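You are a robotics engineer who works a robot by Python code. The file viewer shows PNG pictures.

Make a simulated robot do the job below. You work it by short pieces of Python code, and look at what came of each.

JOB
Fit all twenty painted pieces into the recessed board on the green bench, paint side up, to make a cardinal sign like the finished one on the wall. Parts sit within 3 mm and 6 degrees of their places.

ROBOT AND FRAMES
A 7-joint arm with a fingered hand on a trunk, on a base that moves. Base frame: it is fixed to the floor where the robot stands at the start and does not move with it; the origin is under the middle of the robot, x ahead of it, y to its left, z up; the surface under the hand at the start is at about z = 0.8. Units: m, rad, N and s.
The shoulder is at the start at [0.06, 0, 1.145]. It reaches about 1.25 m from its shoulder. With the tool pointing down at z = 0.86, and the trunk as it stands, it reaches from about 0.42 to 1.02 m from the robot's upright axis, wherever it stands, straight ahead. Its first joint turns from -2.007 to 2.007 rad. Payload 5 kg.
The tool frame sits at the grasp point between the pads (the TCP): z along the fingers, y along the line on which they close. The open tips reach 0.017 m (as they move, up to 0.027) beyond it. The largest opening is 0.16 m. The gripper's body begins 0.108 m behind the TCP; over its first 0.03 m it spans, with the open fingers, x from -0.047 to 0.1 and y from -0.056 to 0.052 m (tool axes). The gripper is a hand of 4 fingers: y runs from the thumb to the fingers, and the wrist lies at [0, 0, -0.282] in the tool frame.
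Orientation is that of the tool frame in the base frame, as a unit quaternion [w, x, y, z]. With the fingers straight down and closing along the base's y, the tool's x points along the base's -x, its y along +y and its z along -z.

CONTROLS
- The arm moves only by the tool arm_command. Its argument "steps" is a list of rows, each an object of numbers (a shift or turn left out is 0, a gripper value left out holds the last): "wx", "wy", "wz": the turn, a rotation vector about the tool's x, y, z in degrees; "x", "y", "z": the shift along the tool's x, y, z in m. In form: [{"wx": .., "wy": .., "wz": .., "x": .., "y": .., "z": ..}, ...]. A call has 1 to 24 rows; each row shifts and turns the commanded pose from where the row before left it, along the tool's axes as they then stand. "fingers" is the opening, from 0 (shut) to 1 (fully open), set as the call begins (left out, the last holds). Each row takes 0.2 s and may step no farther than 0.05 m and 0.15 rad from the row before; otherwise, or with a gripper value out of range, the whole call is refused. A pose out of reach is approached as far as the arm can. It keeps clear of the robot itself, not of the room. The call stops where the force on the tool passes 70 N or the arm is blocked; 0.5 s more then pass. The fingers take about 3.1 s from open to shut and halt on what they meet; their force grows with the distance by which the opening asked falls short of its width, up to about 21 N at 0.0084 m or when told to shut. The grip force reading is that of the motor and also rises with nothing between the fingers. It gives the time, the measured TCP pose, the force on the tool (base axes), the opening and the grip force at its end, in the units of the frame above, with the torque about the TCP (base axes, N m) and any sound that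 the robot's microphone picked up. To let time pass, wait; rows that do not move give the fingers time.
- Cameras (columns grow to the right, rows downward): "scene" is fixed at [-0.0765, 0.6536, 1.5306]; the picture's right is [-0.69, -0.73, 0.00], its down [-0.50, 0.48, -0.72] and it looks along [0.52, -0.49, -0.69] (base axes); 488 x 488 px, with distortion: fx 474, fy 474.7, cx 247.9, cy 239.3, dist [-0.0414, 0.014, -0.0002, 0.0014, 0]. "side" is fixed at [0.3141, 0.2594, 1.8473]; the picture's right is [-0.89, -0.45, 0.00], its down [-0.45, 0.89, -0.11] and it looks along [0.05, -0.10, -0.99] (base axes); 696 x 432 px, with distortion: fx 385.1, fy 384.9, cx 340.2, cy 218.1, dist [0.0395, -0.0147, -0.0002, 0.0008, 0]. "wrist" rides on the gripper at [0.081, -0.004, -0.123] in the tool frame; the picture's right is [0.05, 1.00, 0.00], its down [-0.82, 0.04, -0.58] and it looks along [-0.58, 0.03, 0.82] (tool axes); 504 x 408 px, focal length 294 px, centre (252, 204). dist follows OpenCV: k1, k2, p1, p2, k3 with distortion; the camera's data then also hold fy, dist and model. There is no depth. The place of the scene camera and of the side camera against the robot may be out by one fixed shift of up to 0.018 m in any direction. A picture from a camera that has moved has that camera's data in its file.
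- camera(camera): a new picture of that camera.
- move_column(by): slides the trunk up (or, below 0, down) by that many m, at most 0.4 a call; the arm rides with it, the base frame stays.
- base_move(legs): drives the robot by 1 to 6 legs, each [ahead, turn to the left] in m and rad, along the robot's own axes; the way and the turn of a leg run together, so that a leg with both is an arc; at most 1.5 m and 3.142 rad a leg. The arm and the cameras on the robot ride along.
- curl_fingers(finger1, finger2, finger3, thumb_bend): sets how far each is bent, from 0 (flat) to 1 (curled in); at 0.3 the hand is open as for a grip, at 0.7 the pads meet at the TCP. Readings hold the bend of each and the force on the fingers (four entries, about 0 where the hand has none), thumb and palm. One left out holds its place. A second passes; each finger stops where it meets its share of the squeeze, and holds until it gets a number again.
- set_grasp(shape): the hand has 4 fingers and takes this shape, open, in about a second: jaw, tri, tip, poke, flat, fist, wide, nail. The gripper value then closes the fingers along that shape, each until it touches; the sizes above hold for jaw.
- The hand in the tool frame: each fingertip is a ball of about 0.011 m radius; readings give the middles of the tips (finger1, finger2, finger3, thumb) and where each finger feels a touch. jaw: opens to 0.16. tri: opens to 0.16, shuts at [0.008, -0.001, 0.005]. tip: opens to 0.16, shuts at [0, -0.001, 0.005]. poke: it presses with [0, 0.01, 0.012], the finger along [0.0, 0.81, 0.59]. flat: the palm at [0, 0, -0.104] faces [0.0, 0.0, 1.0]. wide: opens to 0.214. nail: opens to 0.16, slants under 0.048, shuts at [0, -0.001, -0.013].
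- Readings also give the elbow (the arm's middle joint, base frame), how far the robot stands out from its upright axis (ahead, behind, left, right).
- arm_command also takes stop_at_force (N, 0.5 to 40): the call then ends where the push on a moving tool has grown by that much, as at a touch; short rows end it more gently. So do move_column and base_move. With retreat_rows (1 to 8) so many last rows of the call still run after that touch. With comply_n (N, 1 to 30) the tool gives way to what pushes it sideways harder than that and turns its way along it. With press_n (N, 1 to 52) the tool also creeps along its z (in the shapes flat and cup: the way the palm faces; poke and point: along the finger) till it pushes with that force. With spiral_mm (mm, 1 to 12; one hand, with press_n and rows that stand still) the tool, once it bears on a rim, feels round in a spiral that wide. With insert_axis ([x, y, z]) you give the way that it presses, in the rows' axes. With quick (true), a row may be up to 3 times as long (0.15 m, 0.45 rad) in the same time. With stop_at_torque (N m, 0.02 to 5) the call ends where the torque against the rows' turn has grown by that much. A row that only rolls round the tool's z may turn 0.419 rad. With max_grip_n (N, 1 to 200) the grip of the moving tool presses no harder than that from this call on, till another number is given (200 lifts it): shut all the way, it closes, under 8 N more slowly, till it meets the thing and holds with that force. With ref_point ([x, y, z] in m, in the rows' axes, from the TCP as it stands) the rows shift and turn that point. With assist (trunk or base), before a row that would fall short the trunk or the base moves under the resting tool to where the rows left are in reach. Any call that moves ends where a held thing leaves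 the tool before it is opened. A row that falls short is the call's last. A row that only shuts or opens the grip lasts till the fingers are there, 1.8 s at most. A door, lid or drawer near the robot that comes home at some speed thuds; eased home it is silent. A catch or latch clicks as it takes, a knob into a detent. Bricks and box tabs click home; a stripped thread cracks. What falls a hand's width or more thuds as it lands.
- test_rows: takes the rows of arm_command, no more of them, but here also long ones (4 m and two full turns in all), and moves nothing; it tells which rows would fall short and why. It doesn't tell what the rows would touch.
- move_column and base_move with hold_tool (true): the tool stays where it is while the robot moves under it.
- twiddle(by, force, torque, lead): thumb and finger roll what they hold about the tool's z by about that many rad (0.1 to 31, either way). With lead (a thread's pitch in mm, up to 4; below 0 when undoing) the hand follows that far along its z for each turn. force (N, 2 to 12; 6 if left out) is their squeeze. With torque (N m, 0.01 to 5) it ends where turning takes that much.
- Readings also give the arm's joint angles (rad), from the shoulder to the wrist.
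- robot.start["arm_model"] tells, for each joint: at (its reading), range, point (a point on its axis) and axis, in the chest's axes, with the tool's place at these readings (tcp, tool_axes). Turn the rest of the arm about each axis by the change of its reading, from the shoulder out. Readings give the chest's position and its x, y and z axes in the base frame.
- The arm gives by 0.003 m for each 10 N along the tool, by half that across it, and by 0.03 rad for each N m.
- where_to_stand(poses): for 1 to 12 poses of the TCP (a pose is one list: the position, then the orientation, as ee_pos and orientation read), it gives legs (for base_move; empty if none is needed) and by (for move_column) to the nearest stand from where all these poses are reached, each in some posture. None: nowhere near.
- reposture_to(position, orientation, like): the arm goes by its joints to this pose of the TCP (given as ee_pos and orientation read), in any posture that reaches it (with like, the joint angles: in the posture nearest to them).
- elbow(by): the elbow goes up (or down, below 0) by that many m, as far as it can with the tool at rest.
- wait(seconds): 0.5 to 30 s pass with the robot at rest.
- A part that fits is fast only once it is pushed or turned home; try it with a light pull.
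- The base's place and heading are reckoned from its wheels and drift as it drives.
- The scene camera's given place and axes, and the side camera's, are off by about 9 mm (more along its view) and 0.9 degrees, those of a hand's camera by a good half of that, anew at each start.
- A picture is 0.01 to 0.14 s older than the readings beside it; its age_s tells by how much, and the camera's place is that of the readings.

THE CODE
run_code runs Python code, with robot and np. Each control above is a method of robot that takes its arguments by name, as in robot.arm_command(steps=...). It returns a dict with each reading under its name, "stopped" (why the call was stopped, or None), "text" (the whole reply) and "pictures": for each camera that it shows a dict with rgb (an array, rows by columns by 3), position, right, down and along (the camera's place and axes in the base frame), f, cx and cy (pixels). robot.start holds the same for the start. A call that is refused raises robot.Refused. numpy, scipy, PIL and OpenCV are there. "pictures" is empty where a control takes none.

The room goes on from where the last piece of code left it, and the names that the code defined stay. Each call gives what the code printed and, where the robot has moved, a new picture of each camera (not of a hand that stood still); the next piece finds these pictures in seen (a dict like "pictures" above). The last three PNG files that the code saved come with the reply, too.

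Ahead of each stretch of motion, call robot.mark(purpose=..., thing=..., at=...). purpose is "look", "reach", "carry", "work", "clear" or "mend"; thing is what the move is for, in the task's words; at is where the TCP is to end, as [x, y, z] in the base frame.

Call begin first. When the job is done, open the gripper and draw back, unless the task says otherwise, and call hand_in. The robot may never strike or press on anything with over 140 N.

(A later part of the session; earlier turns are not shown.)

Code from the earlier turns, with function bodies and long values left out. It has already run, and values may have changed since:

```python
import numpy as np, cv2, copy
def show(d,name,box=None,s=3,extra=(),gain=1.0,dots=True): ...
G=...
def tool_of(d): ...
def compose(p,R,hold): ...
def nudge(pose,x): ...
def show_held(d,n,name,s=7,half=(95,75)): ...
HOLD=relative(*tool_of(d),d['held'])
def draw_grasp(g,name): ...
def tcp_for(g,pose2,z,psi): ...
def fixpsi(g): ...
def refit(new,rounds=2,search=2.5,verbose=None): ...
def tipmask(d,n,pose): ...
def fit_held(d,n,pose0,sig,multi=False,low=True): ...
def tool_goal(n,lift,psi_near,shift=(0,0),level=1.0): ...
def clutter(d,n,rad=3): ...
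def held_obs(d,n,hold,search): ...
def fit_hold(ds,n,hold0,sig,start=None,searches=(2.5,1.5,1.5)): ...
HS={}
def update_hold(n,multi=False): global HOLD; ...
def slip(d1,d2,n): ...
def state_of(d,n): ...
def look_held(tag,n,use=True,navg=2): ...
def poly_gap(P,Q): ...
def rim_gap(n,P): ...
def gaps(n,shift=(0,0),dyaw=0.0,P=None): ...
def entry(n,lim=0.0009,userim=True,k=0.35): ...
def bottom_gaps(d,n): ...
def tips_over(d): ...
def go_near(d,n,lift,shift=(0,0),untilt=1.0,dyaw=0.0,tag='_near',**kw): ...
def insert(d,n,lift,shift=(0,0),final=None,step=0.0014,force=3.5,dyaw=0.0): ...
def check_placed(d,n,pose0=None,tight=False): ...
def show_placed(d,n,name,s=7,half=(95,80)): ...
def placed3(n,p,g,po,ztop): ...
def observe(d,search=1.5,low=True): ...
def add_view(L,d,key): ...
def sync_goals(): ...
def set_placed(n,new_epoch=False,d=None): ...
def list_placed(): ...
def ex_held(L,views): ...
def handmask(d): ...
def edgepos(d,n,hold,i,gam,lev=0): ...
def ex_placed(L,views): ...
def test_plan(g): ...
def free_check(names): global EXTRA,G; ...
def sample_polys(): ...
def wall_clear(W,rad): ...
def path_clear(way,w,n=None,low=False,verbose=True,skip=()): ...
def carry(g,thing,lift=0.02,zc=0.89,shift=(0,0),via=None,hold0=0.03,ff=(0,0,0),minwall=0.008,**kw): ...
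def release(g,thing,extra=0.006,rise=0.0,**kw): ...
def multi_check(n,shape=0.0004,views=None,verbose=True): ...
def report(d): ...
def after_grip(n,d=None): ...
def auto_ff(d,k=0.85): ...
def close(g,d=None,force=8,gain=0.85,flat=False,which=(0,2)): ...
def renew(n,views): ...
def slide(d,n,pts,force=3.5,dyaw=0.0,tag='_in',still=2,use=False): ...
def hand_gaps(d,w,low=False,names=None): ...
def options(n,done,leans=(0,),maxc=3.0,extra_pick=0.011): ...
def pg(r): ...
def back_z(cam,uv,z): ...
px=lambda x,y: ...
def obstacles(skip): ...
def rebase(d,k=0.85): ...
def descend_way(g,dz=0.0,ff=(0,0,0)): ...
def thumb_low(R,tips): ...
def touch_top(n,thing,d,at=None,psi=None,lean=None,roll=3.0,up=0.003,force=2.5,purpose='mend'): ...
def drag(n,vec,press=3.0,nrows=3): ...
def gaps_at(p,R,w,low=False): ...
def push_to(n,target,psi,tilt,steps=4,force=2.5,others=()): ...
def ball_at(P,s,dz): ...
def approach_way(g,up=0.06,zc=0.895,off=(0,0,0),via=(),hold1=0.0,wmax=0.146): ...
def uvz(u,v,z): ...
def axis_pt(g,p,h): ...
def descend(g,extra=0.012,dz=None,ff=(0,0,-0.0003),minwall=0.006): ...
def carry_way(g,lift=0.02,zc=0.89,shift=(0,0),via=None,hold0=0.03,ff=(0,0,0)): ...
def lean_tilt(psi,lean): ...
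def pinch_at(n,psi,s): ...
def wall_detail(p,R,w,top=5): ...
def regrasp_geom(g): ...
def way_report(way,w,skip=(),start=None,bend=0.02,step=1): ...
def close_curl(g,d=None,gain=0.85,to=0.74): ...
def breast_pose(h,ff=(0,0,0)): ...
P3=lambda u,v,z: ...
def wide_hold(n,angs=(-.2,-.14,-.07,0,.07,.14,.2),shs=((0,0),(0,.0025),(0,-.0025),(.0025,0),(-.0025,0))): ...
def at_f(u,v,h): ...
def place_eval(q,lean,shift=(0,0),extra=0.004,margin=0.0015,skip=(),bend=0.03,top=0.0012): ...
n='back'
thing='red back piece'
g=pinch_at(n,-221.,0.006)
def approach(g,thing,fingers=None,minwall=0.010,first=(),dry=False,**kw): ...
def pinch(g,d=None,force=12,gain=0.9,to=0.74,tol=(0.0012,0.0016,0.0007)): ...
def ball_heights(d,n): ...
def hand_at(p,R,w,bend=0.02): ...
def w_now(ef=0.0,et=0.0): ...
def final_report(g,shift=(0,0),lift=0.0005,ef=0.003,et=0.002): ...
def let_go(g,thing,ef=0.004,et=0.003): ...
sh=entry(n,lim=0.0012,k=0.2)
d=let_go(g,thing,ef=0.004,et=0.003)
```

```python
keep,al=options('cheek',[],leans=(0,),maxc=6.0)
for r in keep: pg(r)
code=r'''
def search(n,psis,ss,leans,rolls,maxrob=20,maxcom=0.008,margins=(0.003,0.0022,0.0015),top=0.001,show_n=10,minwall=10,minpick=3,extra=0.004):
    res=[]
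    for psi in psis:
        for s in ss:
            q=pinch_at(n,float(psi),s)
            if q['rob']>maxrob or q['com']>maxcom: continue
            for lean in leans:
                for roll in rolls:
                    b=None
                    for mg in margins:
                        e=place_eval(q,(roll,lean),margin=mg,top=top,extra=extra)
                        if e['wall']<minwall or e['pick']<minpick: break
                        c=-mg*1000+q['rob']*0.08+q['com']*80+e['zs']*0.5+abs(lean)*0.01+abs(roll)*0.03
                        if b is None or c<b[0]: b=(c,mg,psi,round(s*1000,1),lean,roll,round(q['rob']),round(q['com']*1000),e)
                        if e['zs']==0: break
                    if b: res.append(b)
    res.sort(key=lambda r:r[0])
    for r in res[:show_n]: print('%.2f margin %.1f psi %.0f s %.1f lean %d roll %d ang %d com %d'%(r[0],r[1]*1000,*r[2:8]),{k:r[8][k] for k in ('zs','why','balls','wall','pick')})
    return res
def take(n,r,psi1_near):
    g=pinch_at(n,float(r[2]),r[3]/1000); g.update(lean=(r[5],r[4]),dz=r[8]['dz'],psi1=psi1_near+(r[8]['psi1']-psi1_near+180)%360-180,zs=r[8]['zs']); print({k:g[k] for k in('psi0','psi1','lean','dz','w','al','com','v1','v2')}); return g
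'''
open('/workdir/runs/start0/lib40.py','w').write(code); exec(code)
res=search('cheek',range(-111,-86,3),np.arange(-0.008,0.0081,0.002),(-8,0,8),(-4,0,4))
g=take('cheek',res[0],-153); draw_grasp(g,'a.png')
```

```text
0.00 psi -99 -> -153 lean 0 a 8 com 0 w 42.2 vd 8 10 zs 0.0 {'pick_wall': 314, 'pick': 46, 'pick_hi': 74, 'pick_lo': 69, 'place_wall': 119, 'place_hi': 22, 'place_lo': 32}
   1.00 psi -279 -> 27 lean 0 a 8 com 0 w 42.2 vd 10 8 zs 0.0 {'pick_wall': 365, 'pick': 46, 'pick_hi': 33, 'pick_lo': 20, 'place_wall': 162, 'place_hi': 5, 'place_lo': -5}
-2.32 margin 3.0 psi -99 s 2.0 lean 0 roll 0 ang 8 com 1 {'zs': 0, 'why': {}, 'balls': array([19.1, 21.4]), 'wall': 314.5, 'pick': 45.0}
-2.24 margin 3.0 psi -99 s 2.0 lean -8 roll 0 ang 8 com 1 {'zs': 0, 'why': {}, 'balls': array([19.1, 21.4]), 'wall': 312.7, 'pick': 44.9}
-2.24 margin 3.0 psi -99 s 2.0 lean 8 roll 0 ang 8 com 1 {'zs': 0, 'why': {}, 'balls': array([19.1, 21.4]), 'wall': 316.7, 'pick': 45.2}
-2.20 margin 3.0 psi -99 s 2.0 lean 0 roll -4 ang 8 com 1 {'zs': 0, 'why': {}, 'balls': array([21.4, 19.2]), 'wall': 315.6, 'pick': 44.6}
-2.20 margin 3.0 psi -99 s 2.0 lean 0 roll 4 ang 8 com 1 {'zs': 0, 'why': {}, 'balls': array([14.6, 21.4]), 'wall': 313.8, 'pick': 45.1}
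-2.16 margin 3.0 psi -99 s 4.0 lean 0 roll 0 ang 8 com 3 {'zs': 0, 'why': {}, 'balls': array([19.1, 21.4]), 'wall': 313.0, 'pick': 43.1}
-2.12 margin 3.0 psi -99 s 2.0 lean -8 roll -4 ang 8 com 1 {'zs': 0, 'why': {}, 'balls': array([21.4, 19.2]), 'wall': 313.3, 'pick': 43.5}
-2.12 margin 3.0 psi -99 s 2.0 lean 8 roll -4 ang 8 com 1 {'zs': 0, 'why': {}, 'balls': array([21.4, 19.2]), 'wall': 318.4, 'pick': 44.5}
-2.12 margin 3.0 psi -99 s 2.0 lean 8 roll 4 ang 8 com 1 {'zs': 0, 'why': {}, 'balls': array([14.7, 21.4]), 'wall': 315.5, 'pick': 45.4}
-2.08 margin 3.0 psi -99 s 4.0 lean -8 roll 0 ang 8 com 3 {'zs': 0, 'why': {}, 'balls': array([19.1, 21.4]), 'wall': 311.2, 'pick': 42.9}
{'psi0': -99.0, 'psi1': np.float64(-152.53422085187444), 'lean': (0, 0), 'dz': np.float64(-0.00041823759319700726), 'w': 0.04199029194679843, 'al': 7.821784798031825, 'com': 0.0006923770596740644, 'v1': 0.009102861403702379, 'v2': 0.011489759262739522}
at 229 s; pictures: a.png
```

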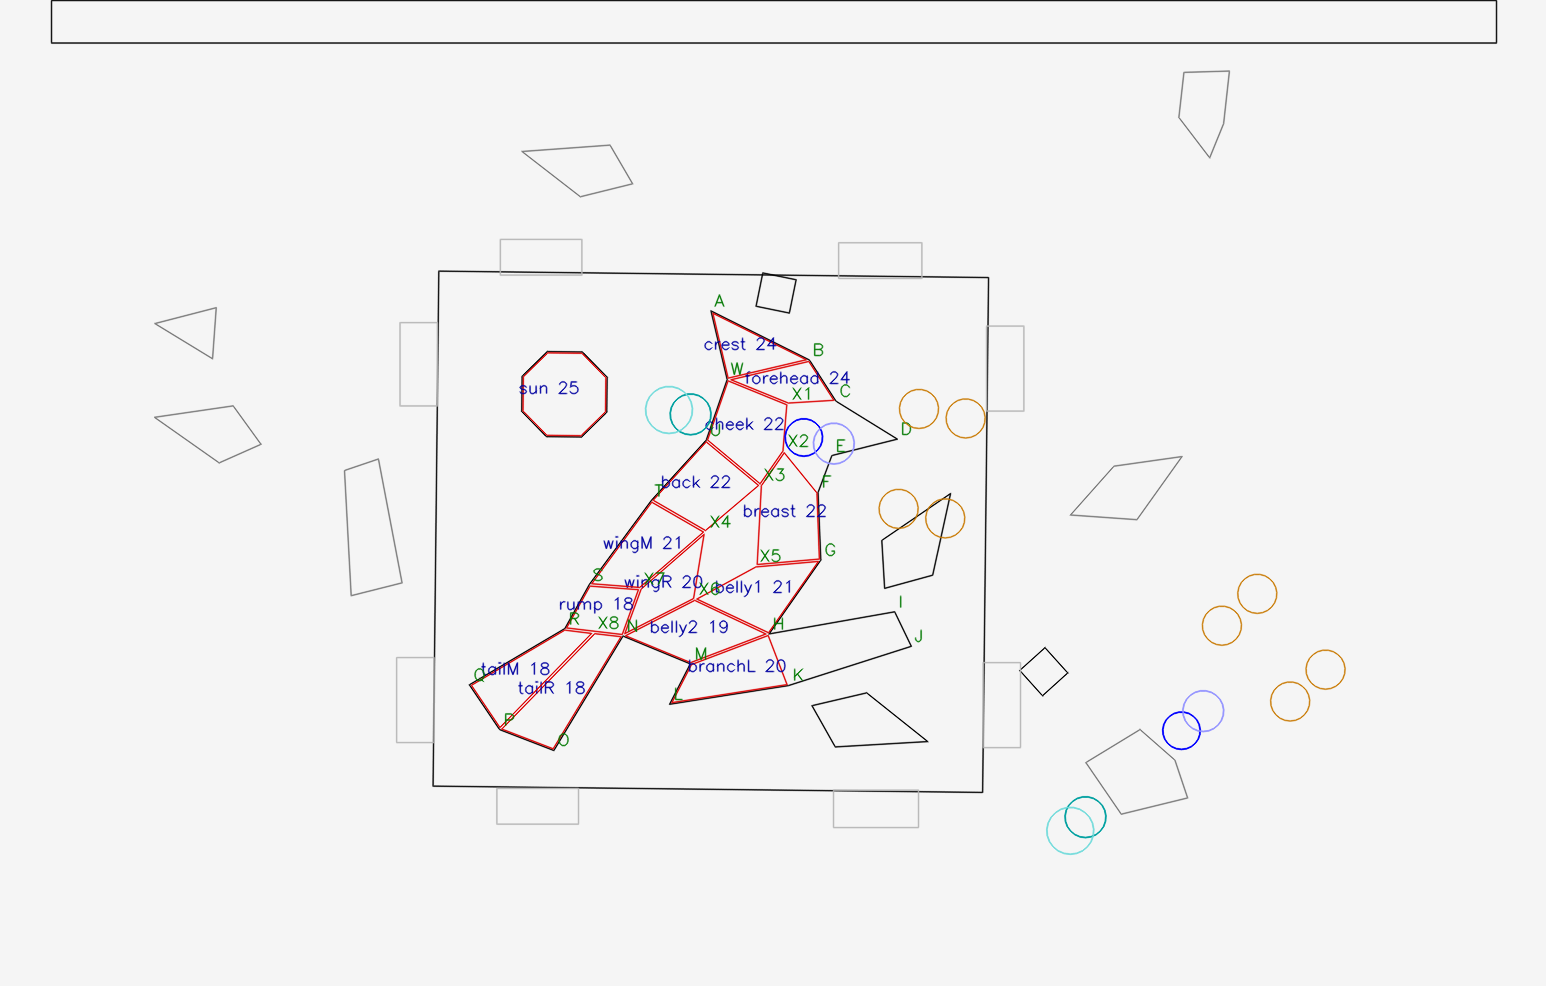

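```python
n='cheek'; thing='red cheek piece'; test_plan(g); rebase(d)
way=approach(g,thing,first=[[0,0,0.004]],dry=True)
d=approach(g,thing,first=[[0,0,0.004]]); L=refit([d],rounds=2,search=3); show(d,'a.png')
```

```text
every row is in reach
   path of 14 rows, opening 45: fingers-wall 145 (row 1), body-wall 180 (row 1), things 6.0 (back, row 2)
   1 [0.0818 0.5045 0.8429] -14 {'wall': (145.3, ''), 'finger': (-1.2, 'back'), 'thumb': (1.0, 'breast'), 'idle': (6.7, 'sun')}
   2 [0.0818 0.5045 0.8613] -14 {'wall': (145.3, ''), 'finger': (2.5, 'back'), 'thumb': (4.5, 'breast'), 'idle': (14.3, 'sun')}
   3 [0.0885 0.5004 0.8879] -17 {'wall': (145.7, ''), 'finger': (19.8, 'back'), 'thumb': (20.1, 'breast'), 'idle': (34.9, 'sun')}
   4 [0.1119 0.4858 0.8955] -25 {'wall': (148.9, ''), 'finger': (40.8, 'back'), 'thumb': (39.4, 'breast'), 'idle': (57.7, 'sun')}
   5 [0.1368 0.4703 0.8959] -33 {'wall': (159.3, ''), 'finger': (46.7, 'breast'), 'thumb': (46.3, 'belly1'), 'idle': (66.4, 'sun')}
   6 [0.1617 0.4548 0.8963] -41 {'wall': (172.7, ''), 'finger': (46.9, 'breast'), 'thumb': (50.3, 'belly1'), 'idle': (68.2, 'crest')}
   7 [0.1866 0.4393 0.8966] -49 {'wall': (188.6, ''), 'finger': (48.6, 'breast'), 'thumb': (61.4, 'board'), 'idle': (68.8, 'forehead')}
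   8 [0.2116 0.4238 0.897 ] -57 {'wall': (206.7, ''), 'finger': (60.5, 'breast'), 'thumb': (61.8, 'board'), 'idle': (69.6, 'forehead')}
   9 [0.2365 0.4084 0.8974] -65 {'wall': (219.2, ''), 'finger': (64.0, 'board'), 'thumb': (62.3, 'board'), 'idle': (82.7, 'forehead')}
   10 [0.2614 0.3929 0.8978] -73 {'wall': (234.1, ''), 'finger': (64.2, 'board'), 'thumb': (63.0, 'board'), 'idle': (82.7, 'wingD')}
   11 [0.2863 0.3774 0.8982] -81 {'wall': (251.5, ''), 'finger': (70.9, 'board'), 'thumb': (63.8, 'board'), 'idle': (81.5, 'wingD')}
   12 [0.3113 0.3619 0.8986] -89 {'wall': (271.3, ''), 'finger': (60.9, 'cheek'), 'thumb': (63.0, 'cheek'), 'idle': (81.4, 'wingD')}
   13 [0.331  0.3496 0.8959] -95 {'wall': (292.2, ''), 'finger': (56.2, 'cheek'), 'thumb': (58.4, 'cheek'), 'idle': (88.1, 'wingD')}
   14 [0.3372 0.3457 0.8863] -99 {'wall': (308.4, ''), 'finger': (46.7, 'cheek'), 'thumb': (48.6, 'cheek'), 'idle': (100.4, 'wingD')}
   path of 14 rows, opening 45: fingers-wall 145 (row 1), body-wall 180 (row 1), things 6.0 (back, row 2)
t 232.5 p [0.4837, -0.0433, 0.8837] yaw -99.1 err mm [ 2.8  1.2 -2.6] deg [ 0.09  0.07 -0.08] F [-0.1, 0.1, 1.0] w 0.1449 ff [0.1, 0.1, 0.0, 0.0, 0.1, 0.0] tips [-0.0002  0.0352  0.0071] [-0.0001 -0.0295  0.0046] q7 -1.625  
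cheek_pre view 36 0.42 dn [-0.7 -0.6 -0.8  1.  -1.1 -1.6] | vis-cmd [ 2.3  1.9 -2.5] [ 0.27  0.17 -0.05]
   elbow [0.537 0.041 1.45 ] [0.97, 1.391, 0.88, 2.281, 1.227, -0.934, -1.625]
he [ 0.0005  0.0036  0.0036  0.0028  0.004  -0.0014] [0.0001 0.0001 0.0002 0.0004 0.0004 0.0004]
zt [0.8009] zb [0.8173] dep [0.0059] tp [0.0045] bias [0.1323]
cheek_pre [-0.7 -0.6 -0.7  1.1 -0.9 -1.1] 42 0.36
gaps [0.0007] [0.0001] worst shape [(1.0, 'bird'), (1.0, 'tailM'), (1.1, 'cheek'), (1.2, 'wingR')]
at 233 s; pictures: scene, wrist, side, a.png
```

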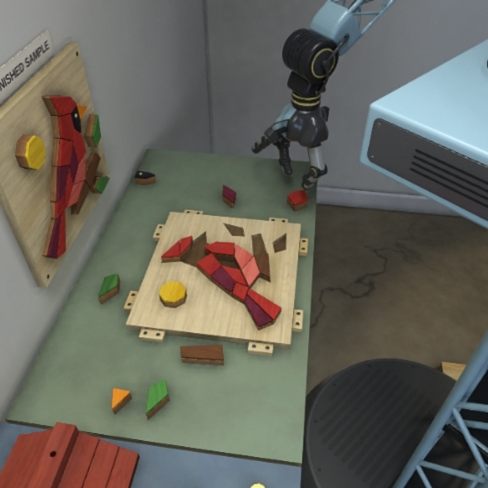

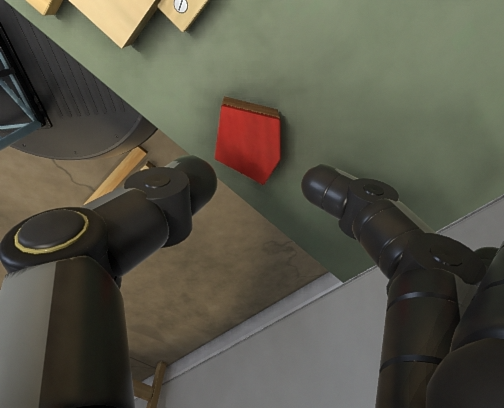

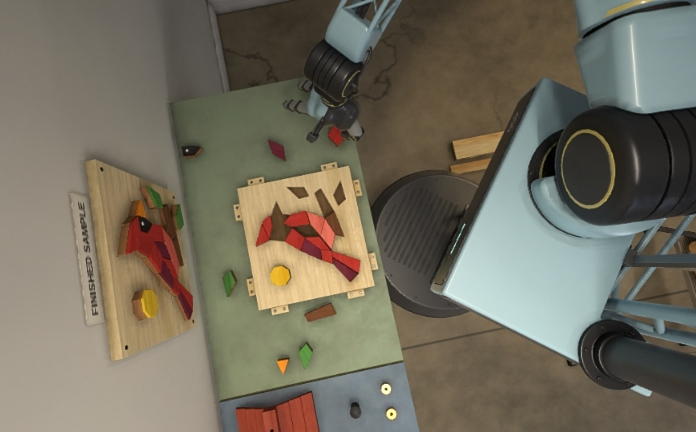

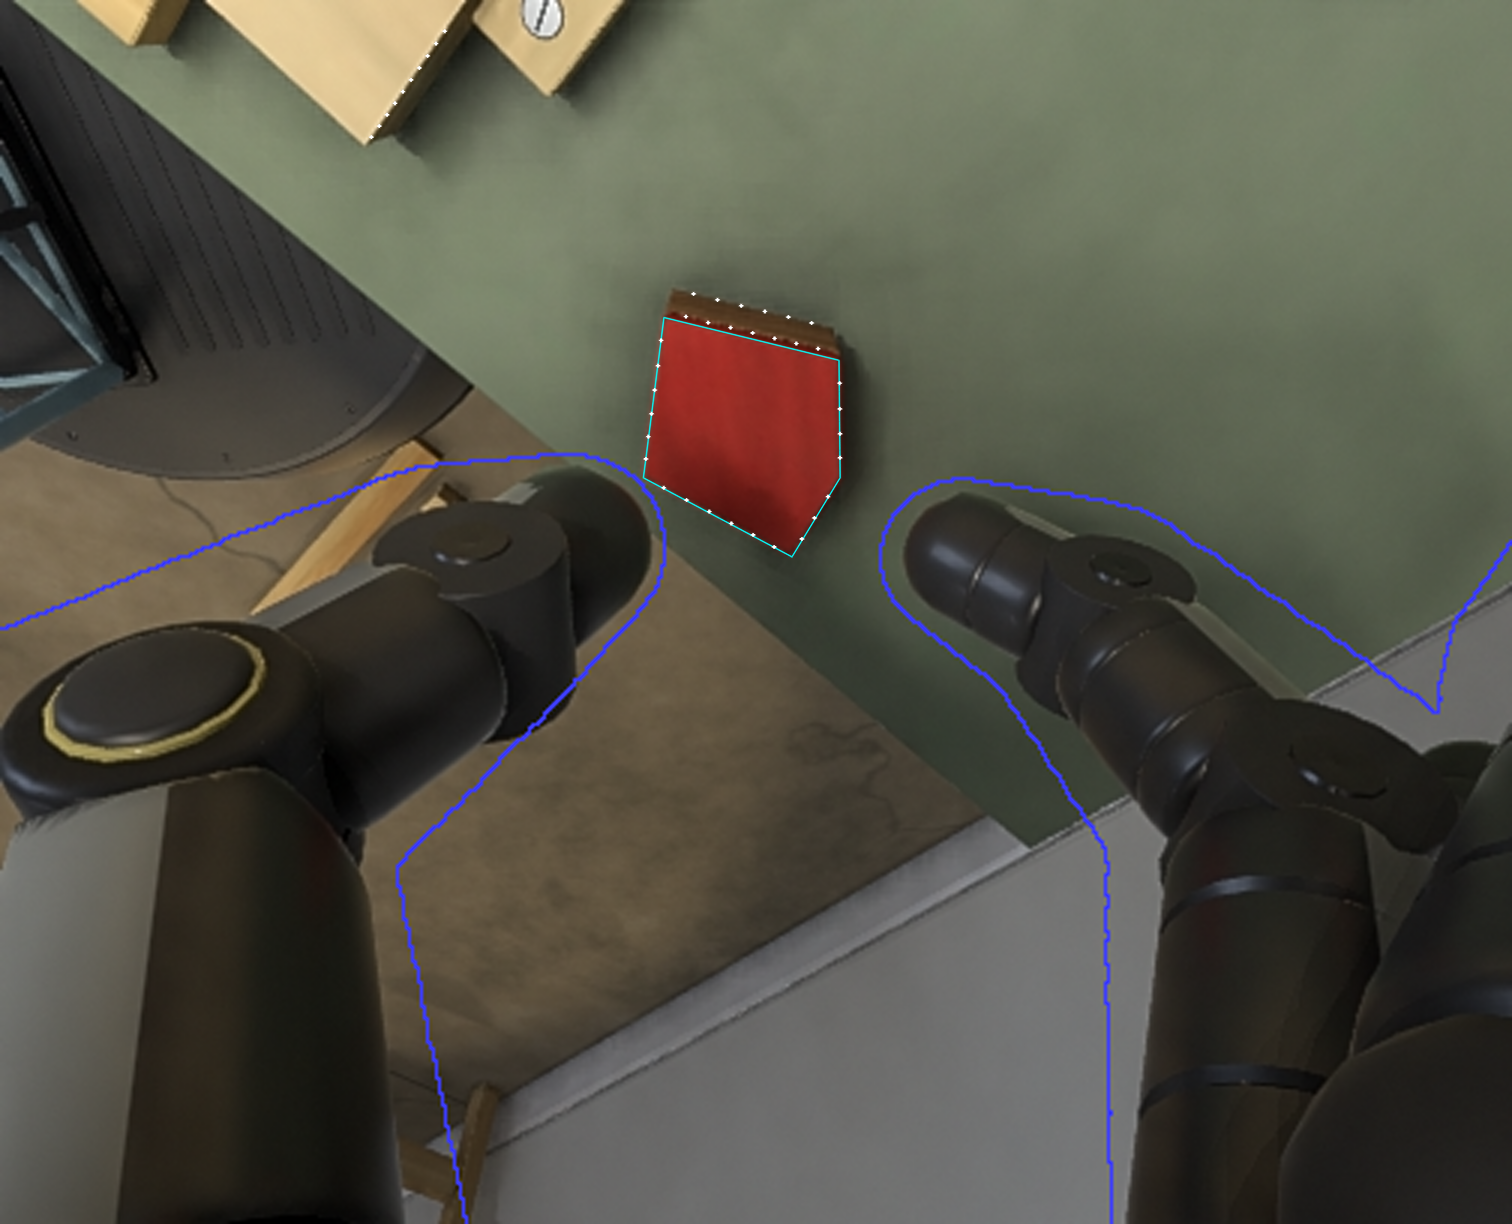

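```python
e=place_eval(g,g['lean'],margin=0.0025,top=0.0008); g['dz']=e['dz']; print(e,G['hcheek_'])
rebase(d,0.75); d=descend(g,extra=0.012); L=refit([d],rounds=1); show(d,'a.png',(100,60,420,300),4,gain=1.3)
```

```text
{'zs': 0, 'why': {}, 'dz': np.float64(-0.00021592328521981285), 'pick': 45.1, 'wall': 314.5, 'balls': array([19.3, 21.6]), 'psi1': np.float64(-152.51320680738405)} [0.0224]
pinch: w 42.0 angle 8 com 0.7
   path of 7 rows, opening 54: fingers-wall 313 (row 1), body-wall 338 (row 1), things 4.6 (cheek, row 6)
t 234.2 p [0.4798, -0.0456, 0.8269] yaw -98.9 err mm [-1.1 -1.1  0.7] deg [0.09 0.07 0.08] F [1.1, 0.8, -0.7] w 0.0533 ff [0.0, 0.0, 0.0, 0.0, 0.1, 0.0] tips [-0.0002  0.0384  0.0077] [ 0.     -0.0404  0.0037] q7 -1.602  
cheek_low view 33 0.46 dn [ 0.1 -0.5 -1.1  1.2  2.  -0.1] | vis-cmd [-0.5 -0.2  1.1] [ 0.14 -0.1   0.12]
   off the wanted grasp (tool axes) mm [-0.3 -0.5 -0.8]
he [ 0.0005  0.0035  0.0036  0.0028  0.0041 -0.0014] [0.0001 0.0001 0.0002 0.0004 0.0004 0.0004]
zt [0.8009] zb [0.8173] dep [0.0059] tp [0.0045] bias [0.1327]
cheek_low [ 0.1 -0.4 -1.1  1.7  1.7  0.2] 41 0.38
gaps [0.0007] [0.0001] worst shape [(1.0, 'bird'), (1.0, 'cheek'), (1.0, 'tailM'), (1.2, 'wingR')]
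at 234 s; pictures: scene, wrist, side, a.png
```

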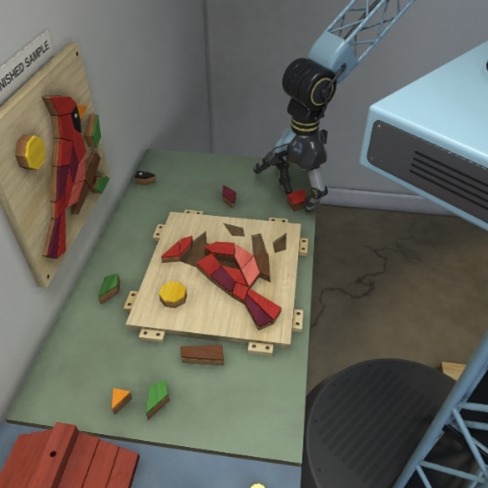

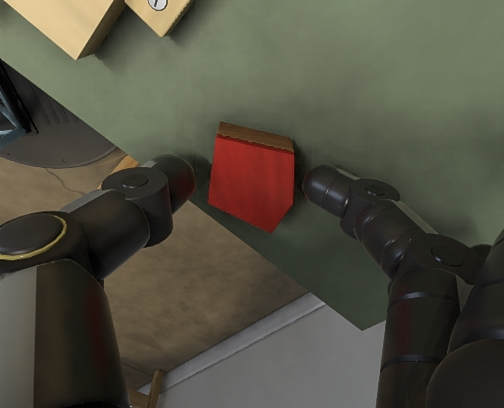

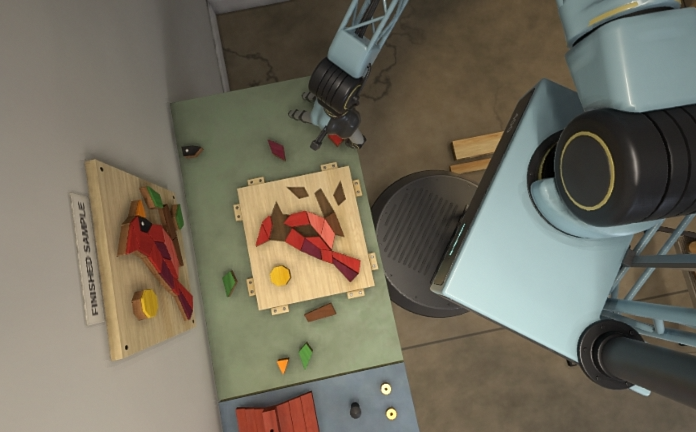

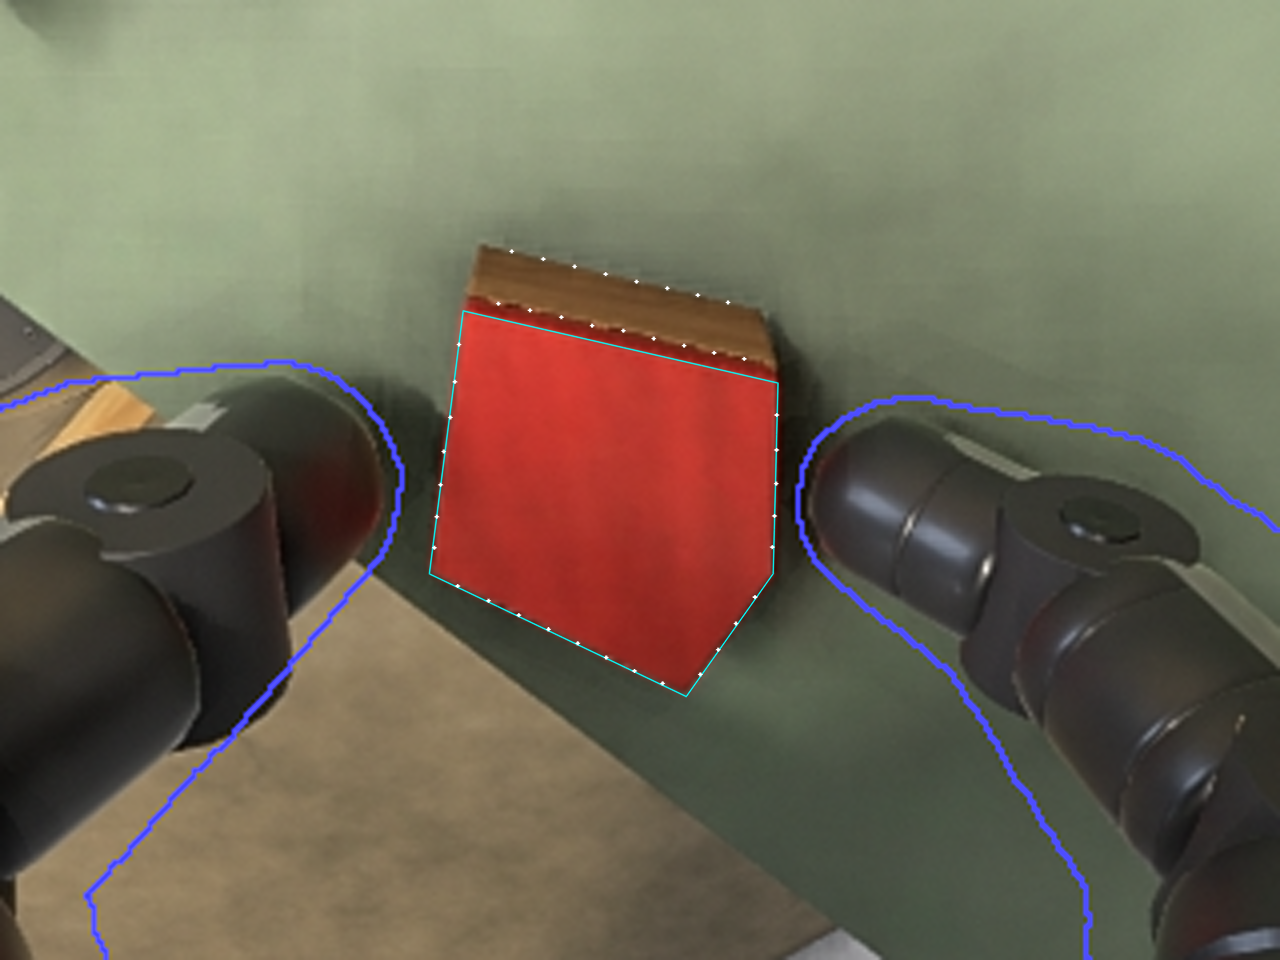

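```python
g['dz']+=0.0005; d=close(g); show_held(d,n,'a.png',s=6,half=(110,90)); ball_heights(d,n); sh=entry(n,k=0.2); final_report(g); final_report(g,sh,ef=0,et=0)
```

```text
pinch: w 42.0 angle 8 com 0.7
   correction (tool axes) [0.3 0.5 0.3]
t 235.7 p [0.4798, -0.0457, 0.827] yaw -98.9 err mm [-1.1 -1.2  0.8] deg [0.09 0.07 0.08] F [0.4, -0.2, 0.4] w 0.0389 ff [0.0, 6.8, 0.1, 0.0, 6.7, 0.1] tips [0.0001 0.0286 0.0061] [-0.0006 -0.0329  0.0034] q7 -1.602  
    touch [None, [-0.0012, 0.02, 0.0063], None, [-0.0016, -0.0235, 0.0039]]
   bend [0.12, 0.61, 0.12, 0.6]
cheek_grip view 0 None dn [0. 0. 0. 0. 0. 0.] | vis-cmd [-1.  -1.5  0.7] [ 0.08 -0.02  0.06]
   few landmarks: reading minus carried-over [-0.5 -1.2 -0.4]
   hold: n [33] med [0.24] shift [-0.5 -2.2 -0.3] turn [-0.2 -0.2  0.2] sig [0.1 0.  0.2] [0.3 0.2 0.1]
   balls over the bottom [19.8, 22.7] of 22.4
   entry shift [-0.1 -0.5] {'rim': 1.14, 'forehead': 1.35, 'crest': 1.48, 'breast': 1.22, 'back': 2.23} at goal {'rim': 0.71, 'forehead': 1.12, 'crest': 1.03, 'breast': 1.71, 'back': 2.33}
   1 [0.1118 0.5491 0.8378] -152 {'wall': (119.4, ''), 'finger': (3.1, 'board'), 'thumb': (4.7, 'board'), 'idle': (22.9, 'board')}
   1 [0.1122 0.5487 0.8378] -152 {'wall': (119.8, ''), 'finger': (1.7, 'breast'), 'thumb': (3.9, 'back'), 'idle': (22.9, 'board')}
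at 236 s; pictures: scene, wrist, side, a.png
```

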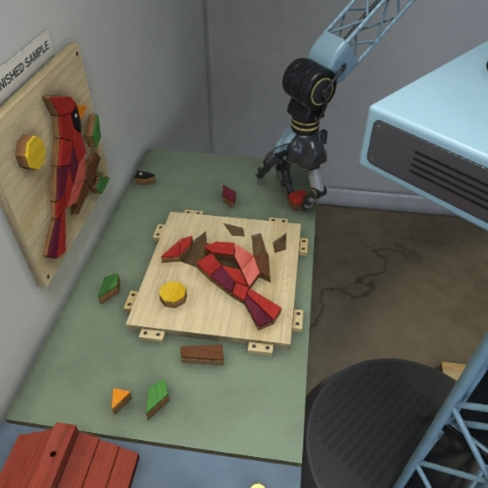

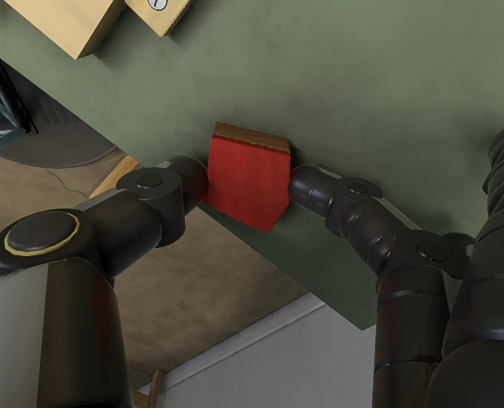

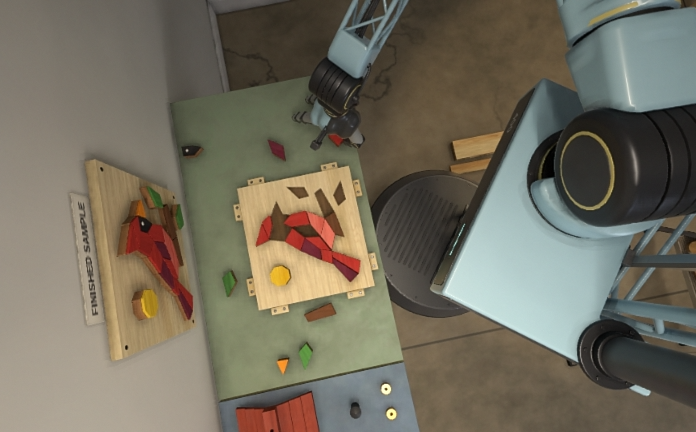

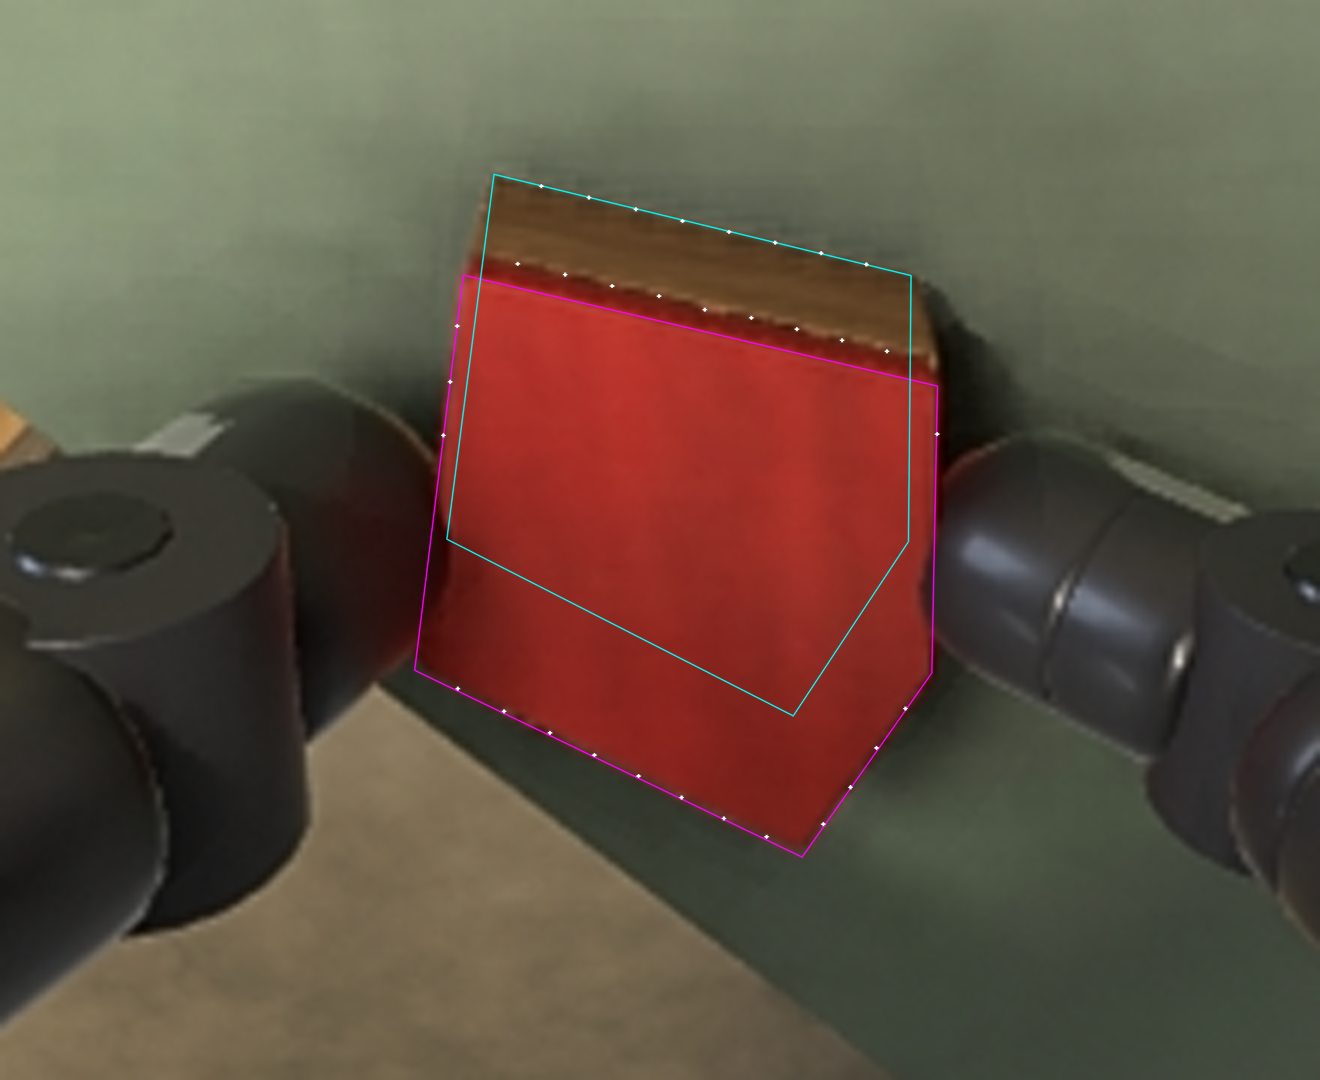

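```python
sh=np.array([-0.0003,-0.0003]); print({m:round(float(v*1000),2) for m,v in gaps(n,sh).items()})
d=carry(g,thing,lift=0.028,shift=sh); L=refit([d],rounds=1); update_hold(n); state_of(d,n); bottom_gaps(d,n); show_held(d,n,'a.png',s=6,half=(110,90))
```

```text
{'rim': 0.89, 'forehead': 1.49, 'crest': 1.45, 'breast': 1.44, 'back': 2.03}
   path of 15 rows, opening 42: fingers-wall 198 (row 13), body-wall 120 (row 13), things 18.1 (breast, row 15)
t 239.2 p [0.4956, 0.2569, 0.8651] yaw -151.8 err mm [-1.2 -1.4 -0.2] deg [-0.36 -0.21  0.46] F [-0.4, 0.2, 0.0] w 0.0389 ff [0.1, 6.6, 0.0, 0.0, 6.6, 0.1] tips [0.0001 0.0286 0.0061] [-0.0006 -0.0329  0.0034] q7 -0.346  
    touch [None, [-0.0007, 0.0196, 0.006], None, [-0.0016, -0.0228, 0.004]]
   bend [0.27, 0.61, 0.27, 0.6]
cheek_hover view 202 0.62 dn [ 0.8  1.5 -0.3  0.8  1.4 -0.1] | vis-cmd [-1.1 -1.   0.7] [-0.38 -0.11  0.39]
   last picture alone: n [27] med [0.29] shift [ 0.22  0.44 -0.07] turn [-0.  -0.6  0.2]
   hold: n [33, 27] med [0.59, 1.07] shift [-0.4 -2.2 -0.4] turn [-0.4 -0.6  0.2] sig [0.1 0.  0.1] [0.3 0.2 0.1]
   OFF mm [-1.32 -1.6 ] yaw 0.43 tilt [-0.7  0.1] height 28.8 | view sig [0.1  0.07 0.05]
he [ 0.0005  0.0036  0.0036  0.0028  0.0041 -0.0014] [0.0001 0.0001 0.0002 0.0004 0.0004 0.0004]
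zt [0.8009] zb [0.8173] dep [0.0059] tp [0.0045] bias [0.1374]
cheek_hover [ 0.6  1.5 -0.3  0.9  1.6 -0.1] 209 0.55
gaps [0.0007] [0.0001] worst shape [(1.0, 'bird'), (1.0, 'tailM'), (1.1, 'cheek'), (1.1, 'wingR')]
   hold: n [33, 27] med [0.6, 1.08] shift [-0.4 -2.2 -0.4] turn [-0.4 -0.6  0.2] sig [0.1 0.  0.1] [0.3 0.2 0.1]
   OFF mm [-1.36 -1.58] yaw 0.44 tilt [-0.7  0.1] height 28.7 | view sig [0.1  0.07 0.05]
   gaps of the bottom {'rim': 1.58, 'forehead': 2.71, 'crest': 3.17, 'breast': 0.4, 'back': 0.98}
at 239 s; pictures: scene, wrist, side, a.png
```

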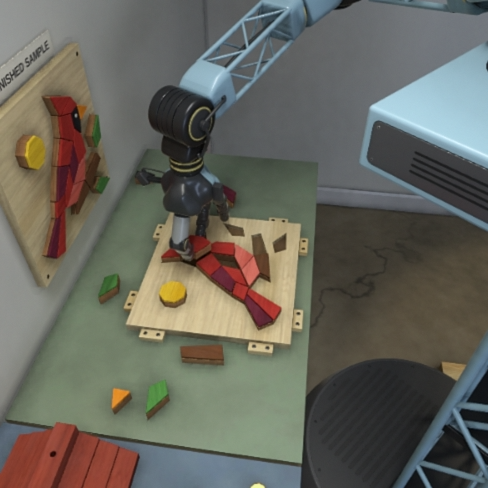

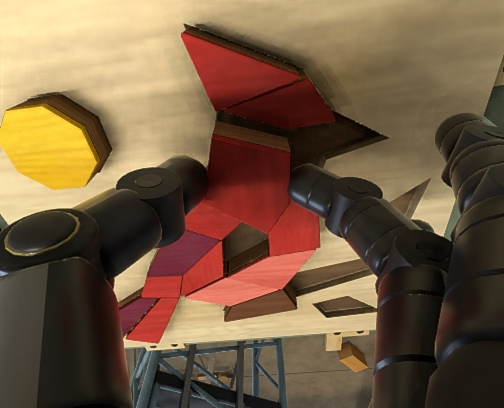

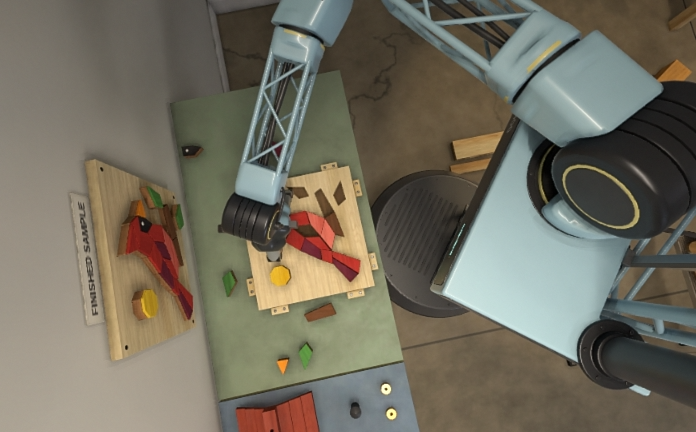

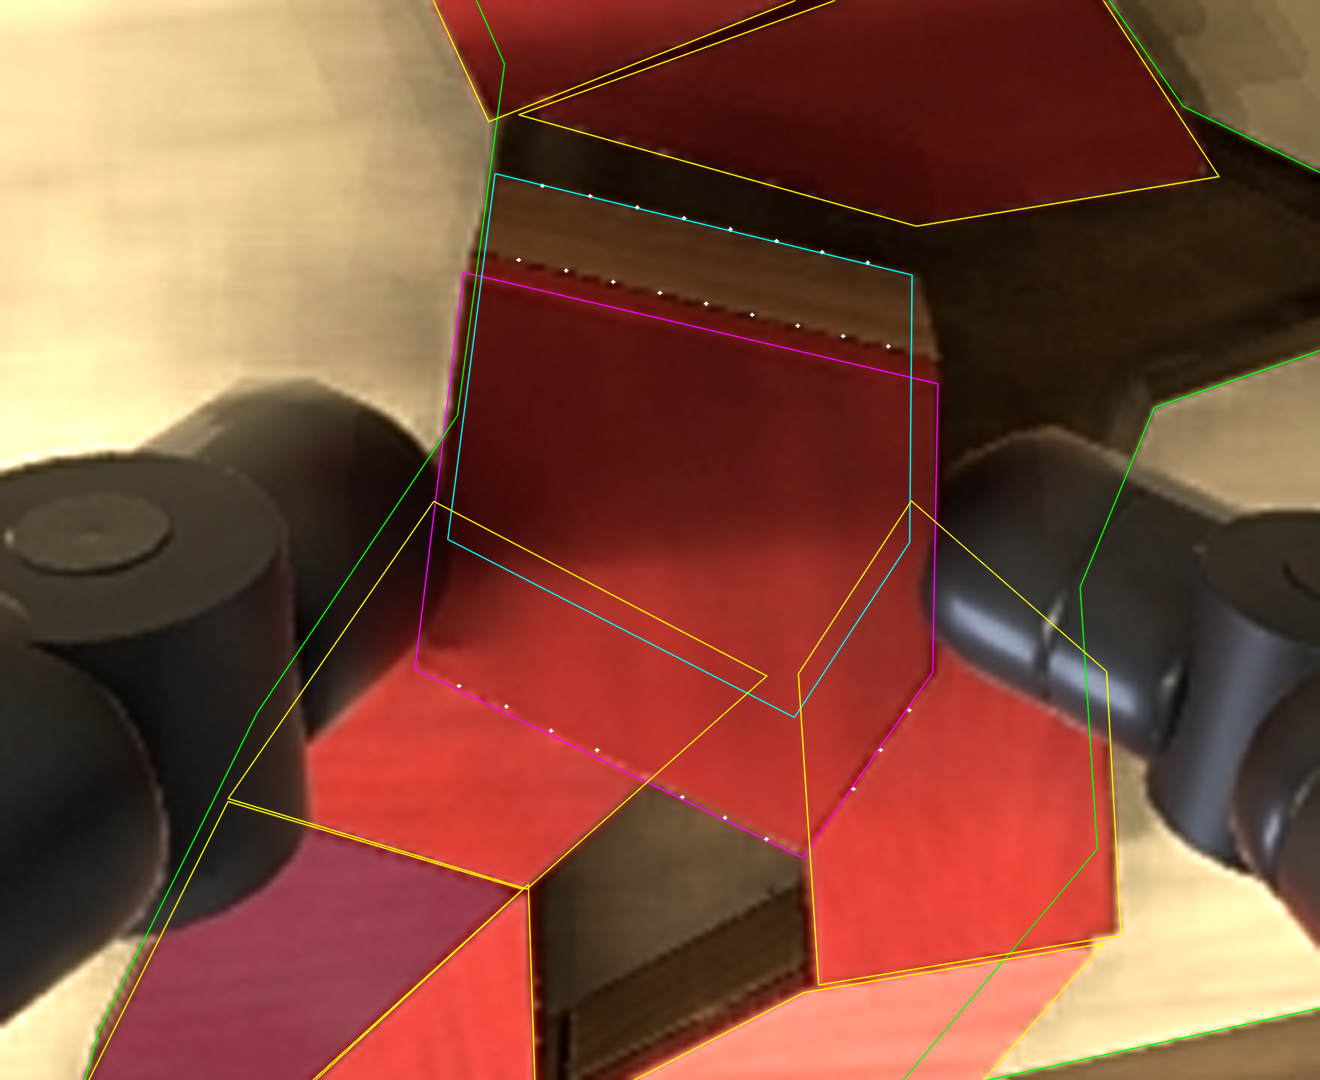

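```python
HS['views']=[d]; update_hold(n); state_of(d,n); bottom_gaps(d,n)
d=slide(d,n,[(-0.3,-0.35,26.5),(-0.3,-0.35,22),(-0.3,-0.35,17),(-0.3,-0.35,12),(-0.3,-0.35,9.2)],force=4,still=1,tag='_near',use=False); show_held(d,n,'a.png',s=6,half=(110,90))
```

```text
hold: n [27] med [0.28] shift [-0.3 -1.8 -0.4] turn [-0.6 -0.9  0.3] sig [0.1 0.2 0.2] [0.7 0.3 0.4]
   OFF mm [-1.24 -1.98] yaw 0.36 tilt [-1.   0.3] height 28.7 | view sig [0.1  0.07 0.05]
   gaps of the bottom {'rim': 2.04, 'forehead': 2.73, 'crest': 3.39, 'breast': 0.01, 'back': 1.13}
t 240.8 p [0.4962, 0.2578, 0.8466] yaw -152.2 err mm [-1.5 -2.1  0.8] deg [-0.3   0.04  0.35] F [-0.3, -0.6, 0.3] w 0.0389 ff [0.1, 6.6, 0.0, 0.0, 6.6, 0.2] tips [0.0001 0.0286 0.0061] [-0.0006 -0.0329  0.0034] q7 -0.337  
    touch [None, [-0.0008, 0.0201, 0.0067], None, [-0.0012, -0.0222, 0.0047]]
   mean force None
cheek_near view 198 0.66 dn [ 0.1 -0.9 -0.8  0.6  1.7  1. ] | vis-cmd [-2.1 -1.7  1.4] [-0.43 -0.1   0.28]
   last picture alone: n [15] med [0.37] shift [ 0.06 -0.65  0.05] turn [0.1 0.7 0.3]
   OFF mm [-1.27 -1.16] yaw -0.12 tilt [-1.1  0.4] height 9.9 | view sig [0.08 0.06 0.06]
   gaps of the bottom {'rim': 1.35, 'forehead': 2.66, 'crest': 2.74, 'breast': 0.82, 'back': 1.21}
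   tips over the board (finger, thumb) [12.1, 12.6]
at 241 s; pictures: scene, wrist, side, a.png
```

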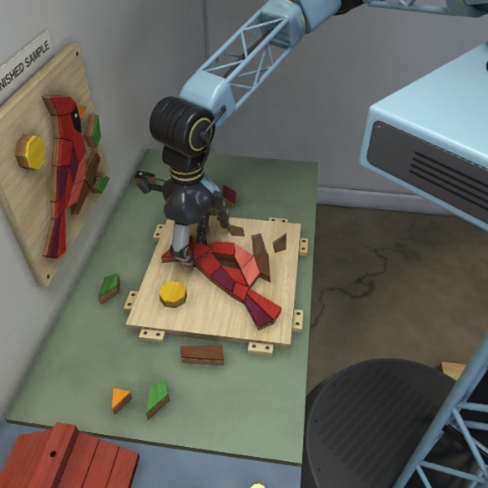

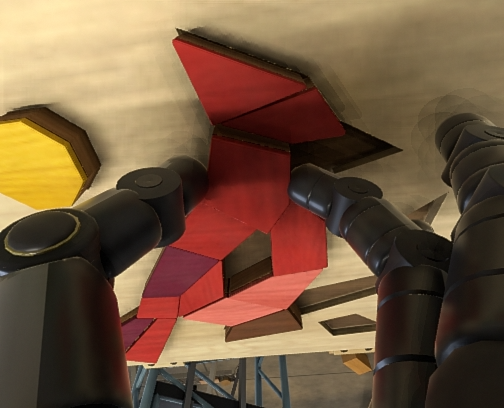

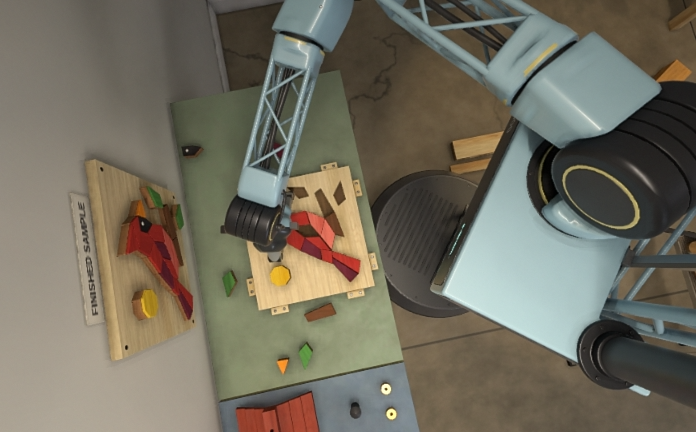

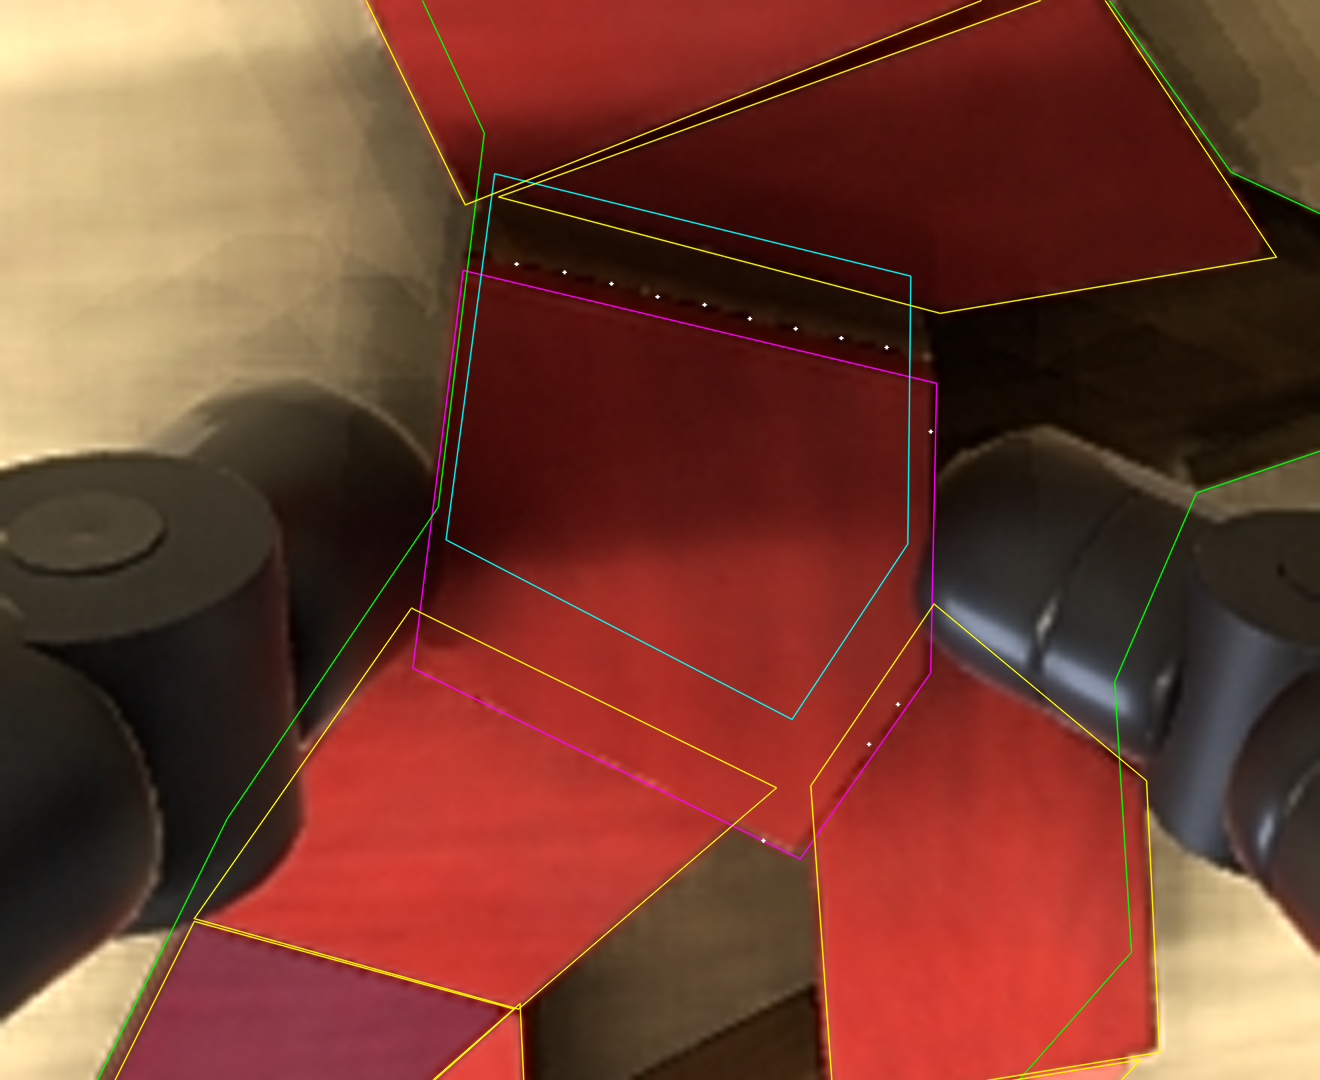

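```python
HOLD=nudge(HOLD,np.array([0,-0.00055,0,0,0,0])); d['held']=compose(*tool_of(d),HOLD); state_of(d,n); bottom_gaps(d,n)
d=slide(d,n,[(-0.7,-0.7,7.8),(-0.6,-0.6,5),(-0.5,-0.4,2.5),(-0.4,-0.3,0.7)],force=3.5,still=1); show_held(d,n,'a.png',s=6,half=(110,90))
```

```text
OFF mm [-1.53 -0.67] yaw -0.12 tilt [-1.1  0.4] height 9.9 | view sig [0.08 0.06 0.06]
   gaps of the bottom {'rim': 0.81, 'forehead': 2.77, 'crest': 2.61, 'breast': 1.32, 'back': 0.95}
t 242.2 p [0.497, 0.2588, 0.8365] yaw -152.2 err mm [-1.9 -1.5 -0.1] deg [-0.3   0.04  0.23] F [-0.5, 0.0, 0.4] w 0.0389 ff [0.0, 7.3, 0.1, 0.0, 6.9, 0.1] tips [0.0001 0.0286 0.0061] [-0.0006 -0.0329  0.0034] q7 -0.346  
    touch [None, [-0.0012, 0.0203, 0.0064], None, [-0.0009, -0.0216, 0.0041]]
   mean force None
cheek_in view 204 0.63 dn [-0.2  0.4  0.1  0.5  1.3  0. ] | vis-cmd [-2.1 -0.8  0.4] [-0.42 -0.09  0.18]
   last picture alone: n [1] med [0.06] shift [ 0.06  0.58 -0.  ] turn [-0.   0.   0.2]
   OFF mm [-0.38  0.63] yaw -0.10 tilt [-1.1  0.4] height -0.2 | view sig [0.08 0.06 0.07]
   gaps of the bottom {'rim': -0.03, 'forehead': 1.32, 'crest': 1.01, 'breast': 2.54, 'back': 2.06}
   tips over the board (finger, thumb) [1.9, 2.5]
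at 242 s; pictures: scene, wrist, side, a.png
```

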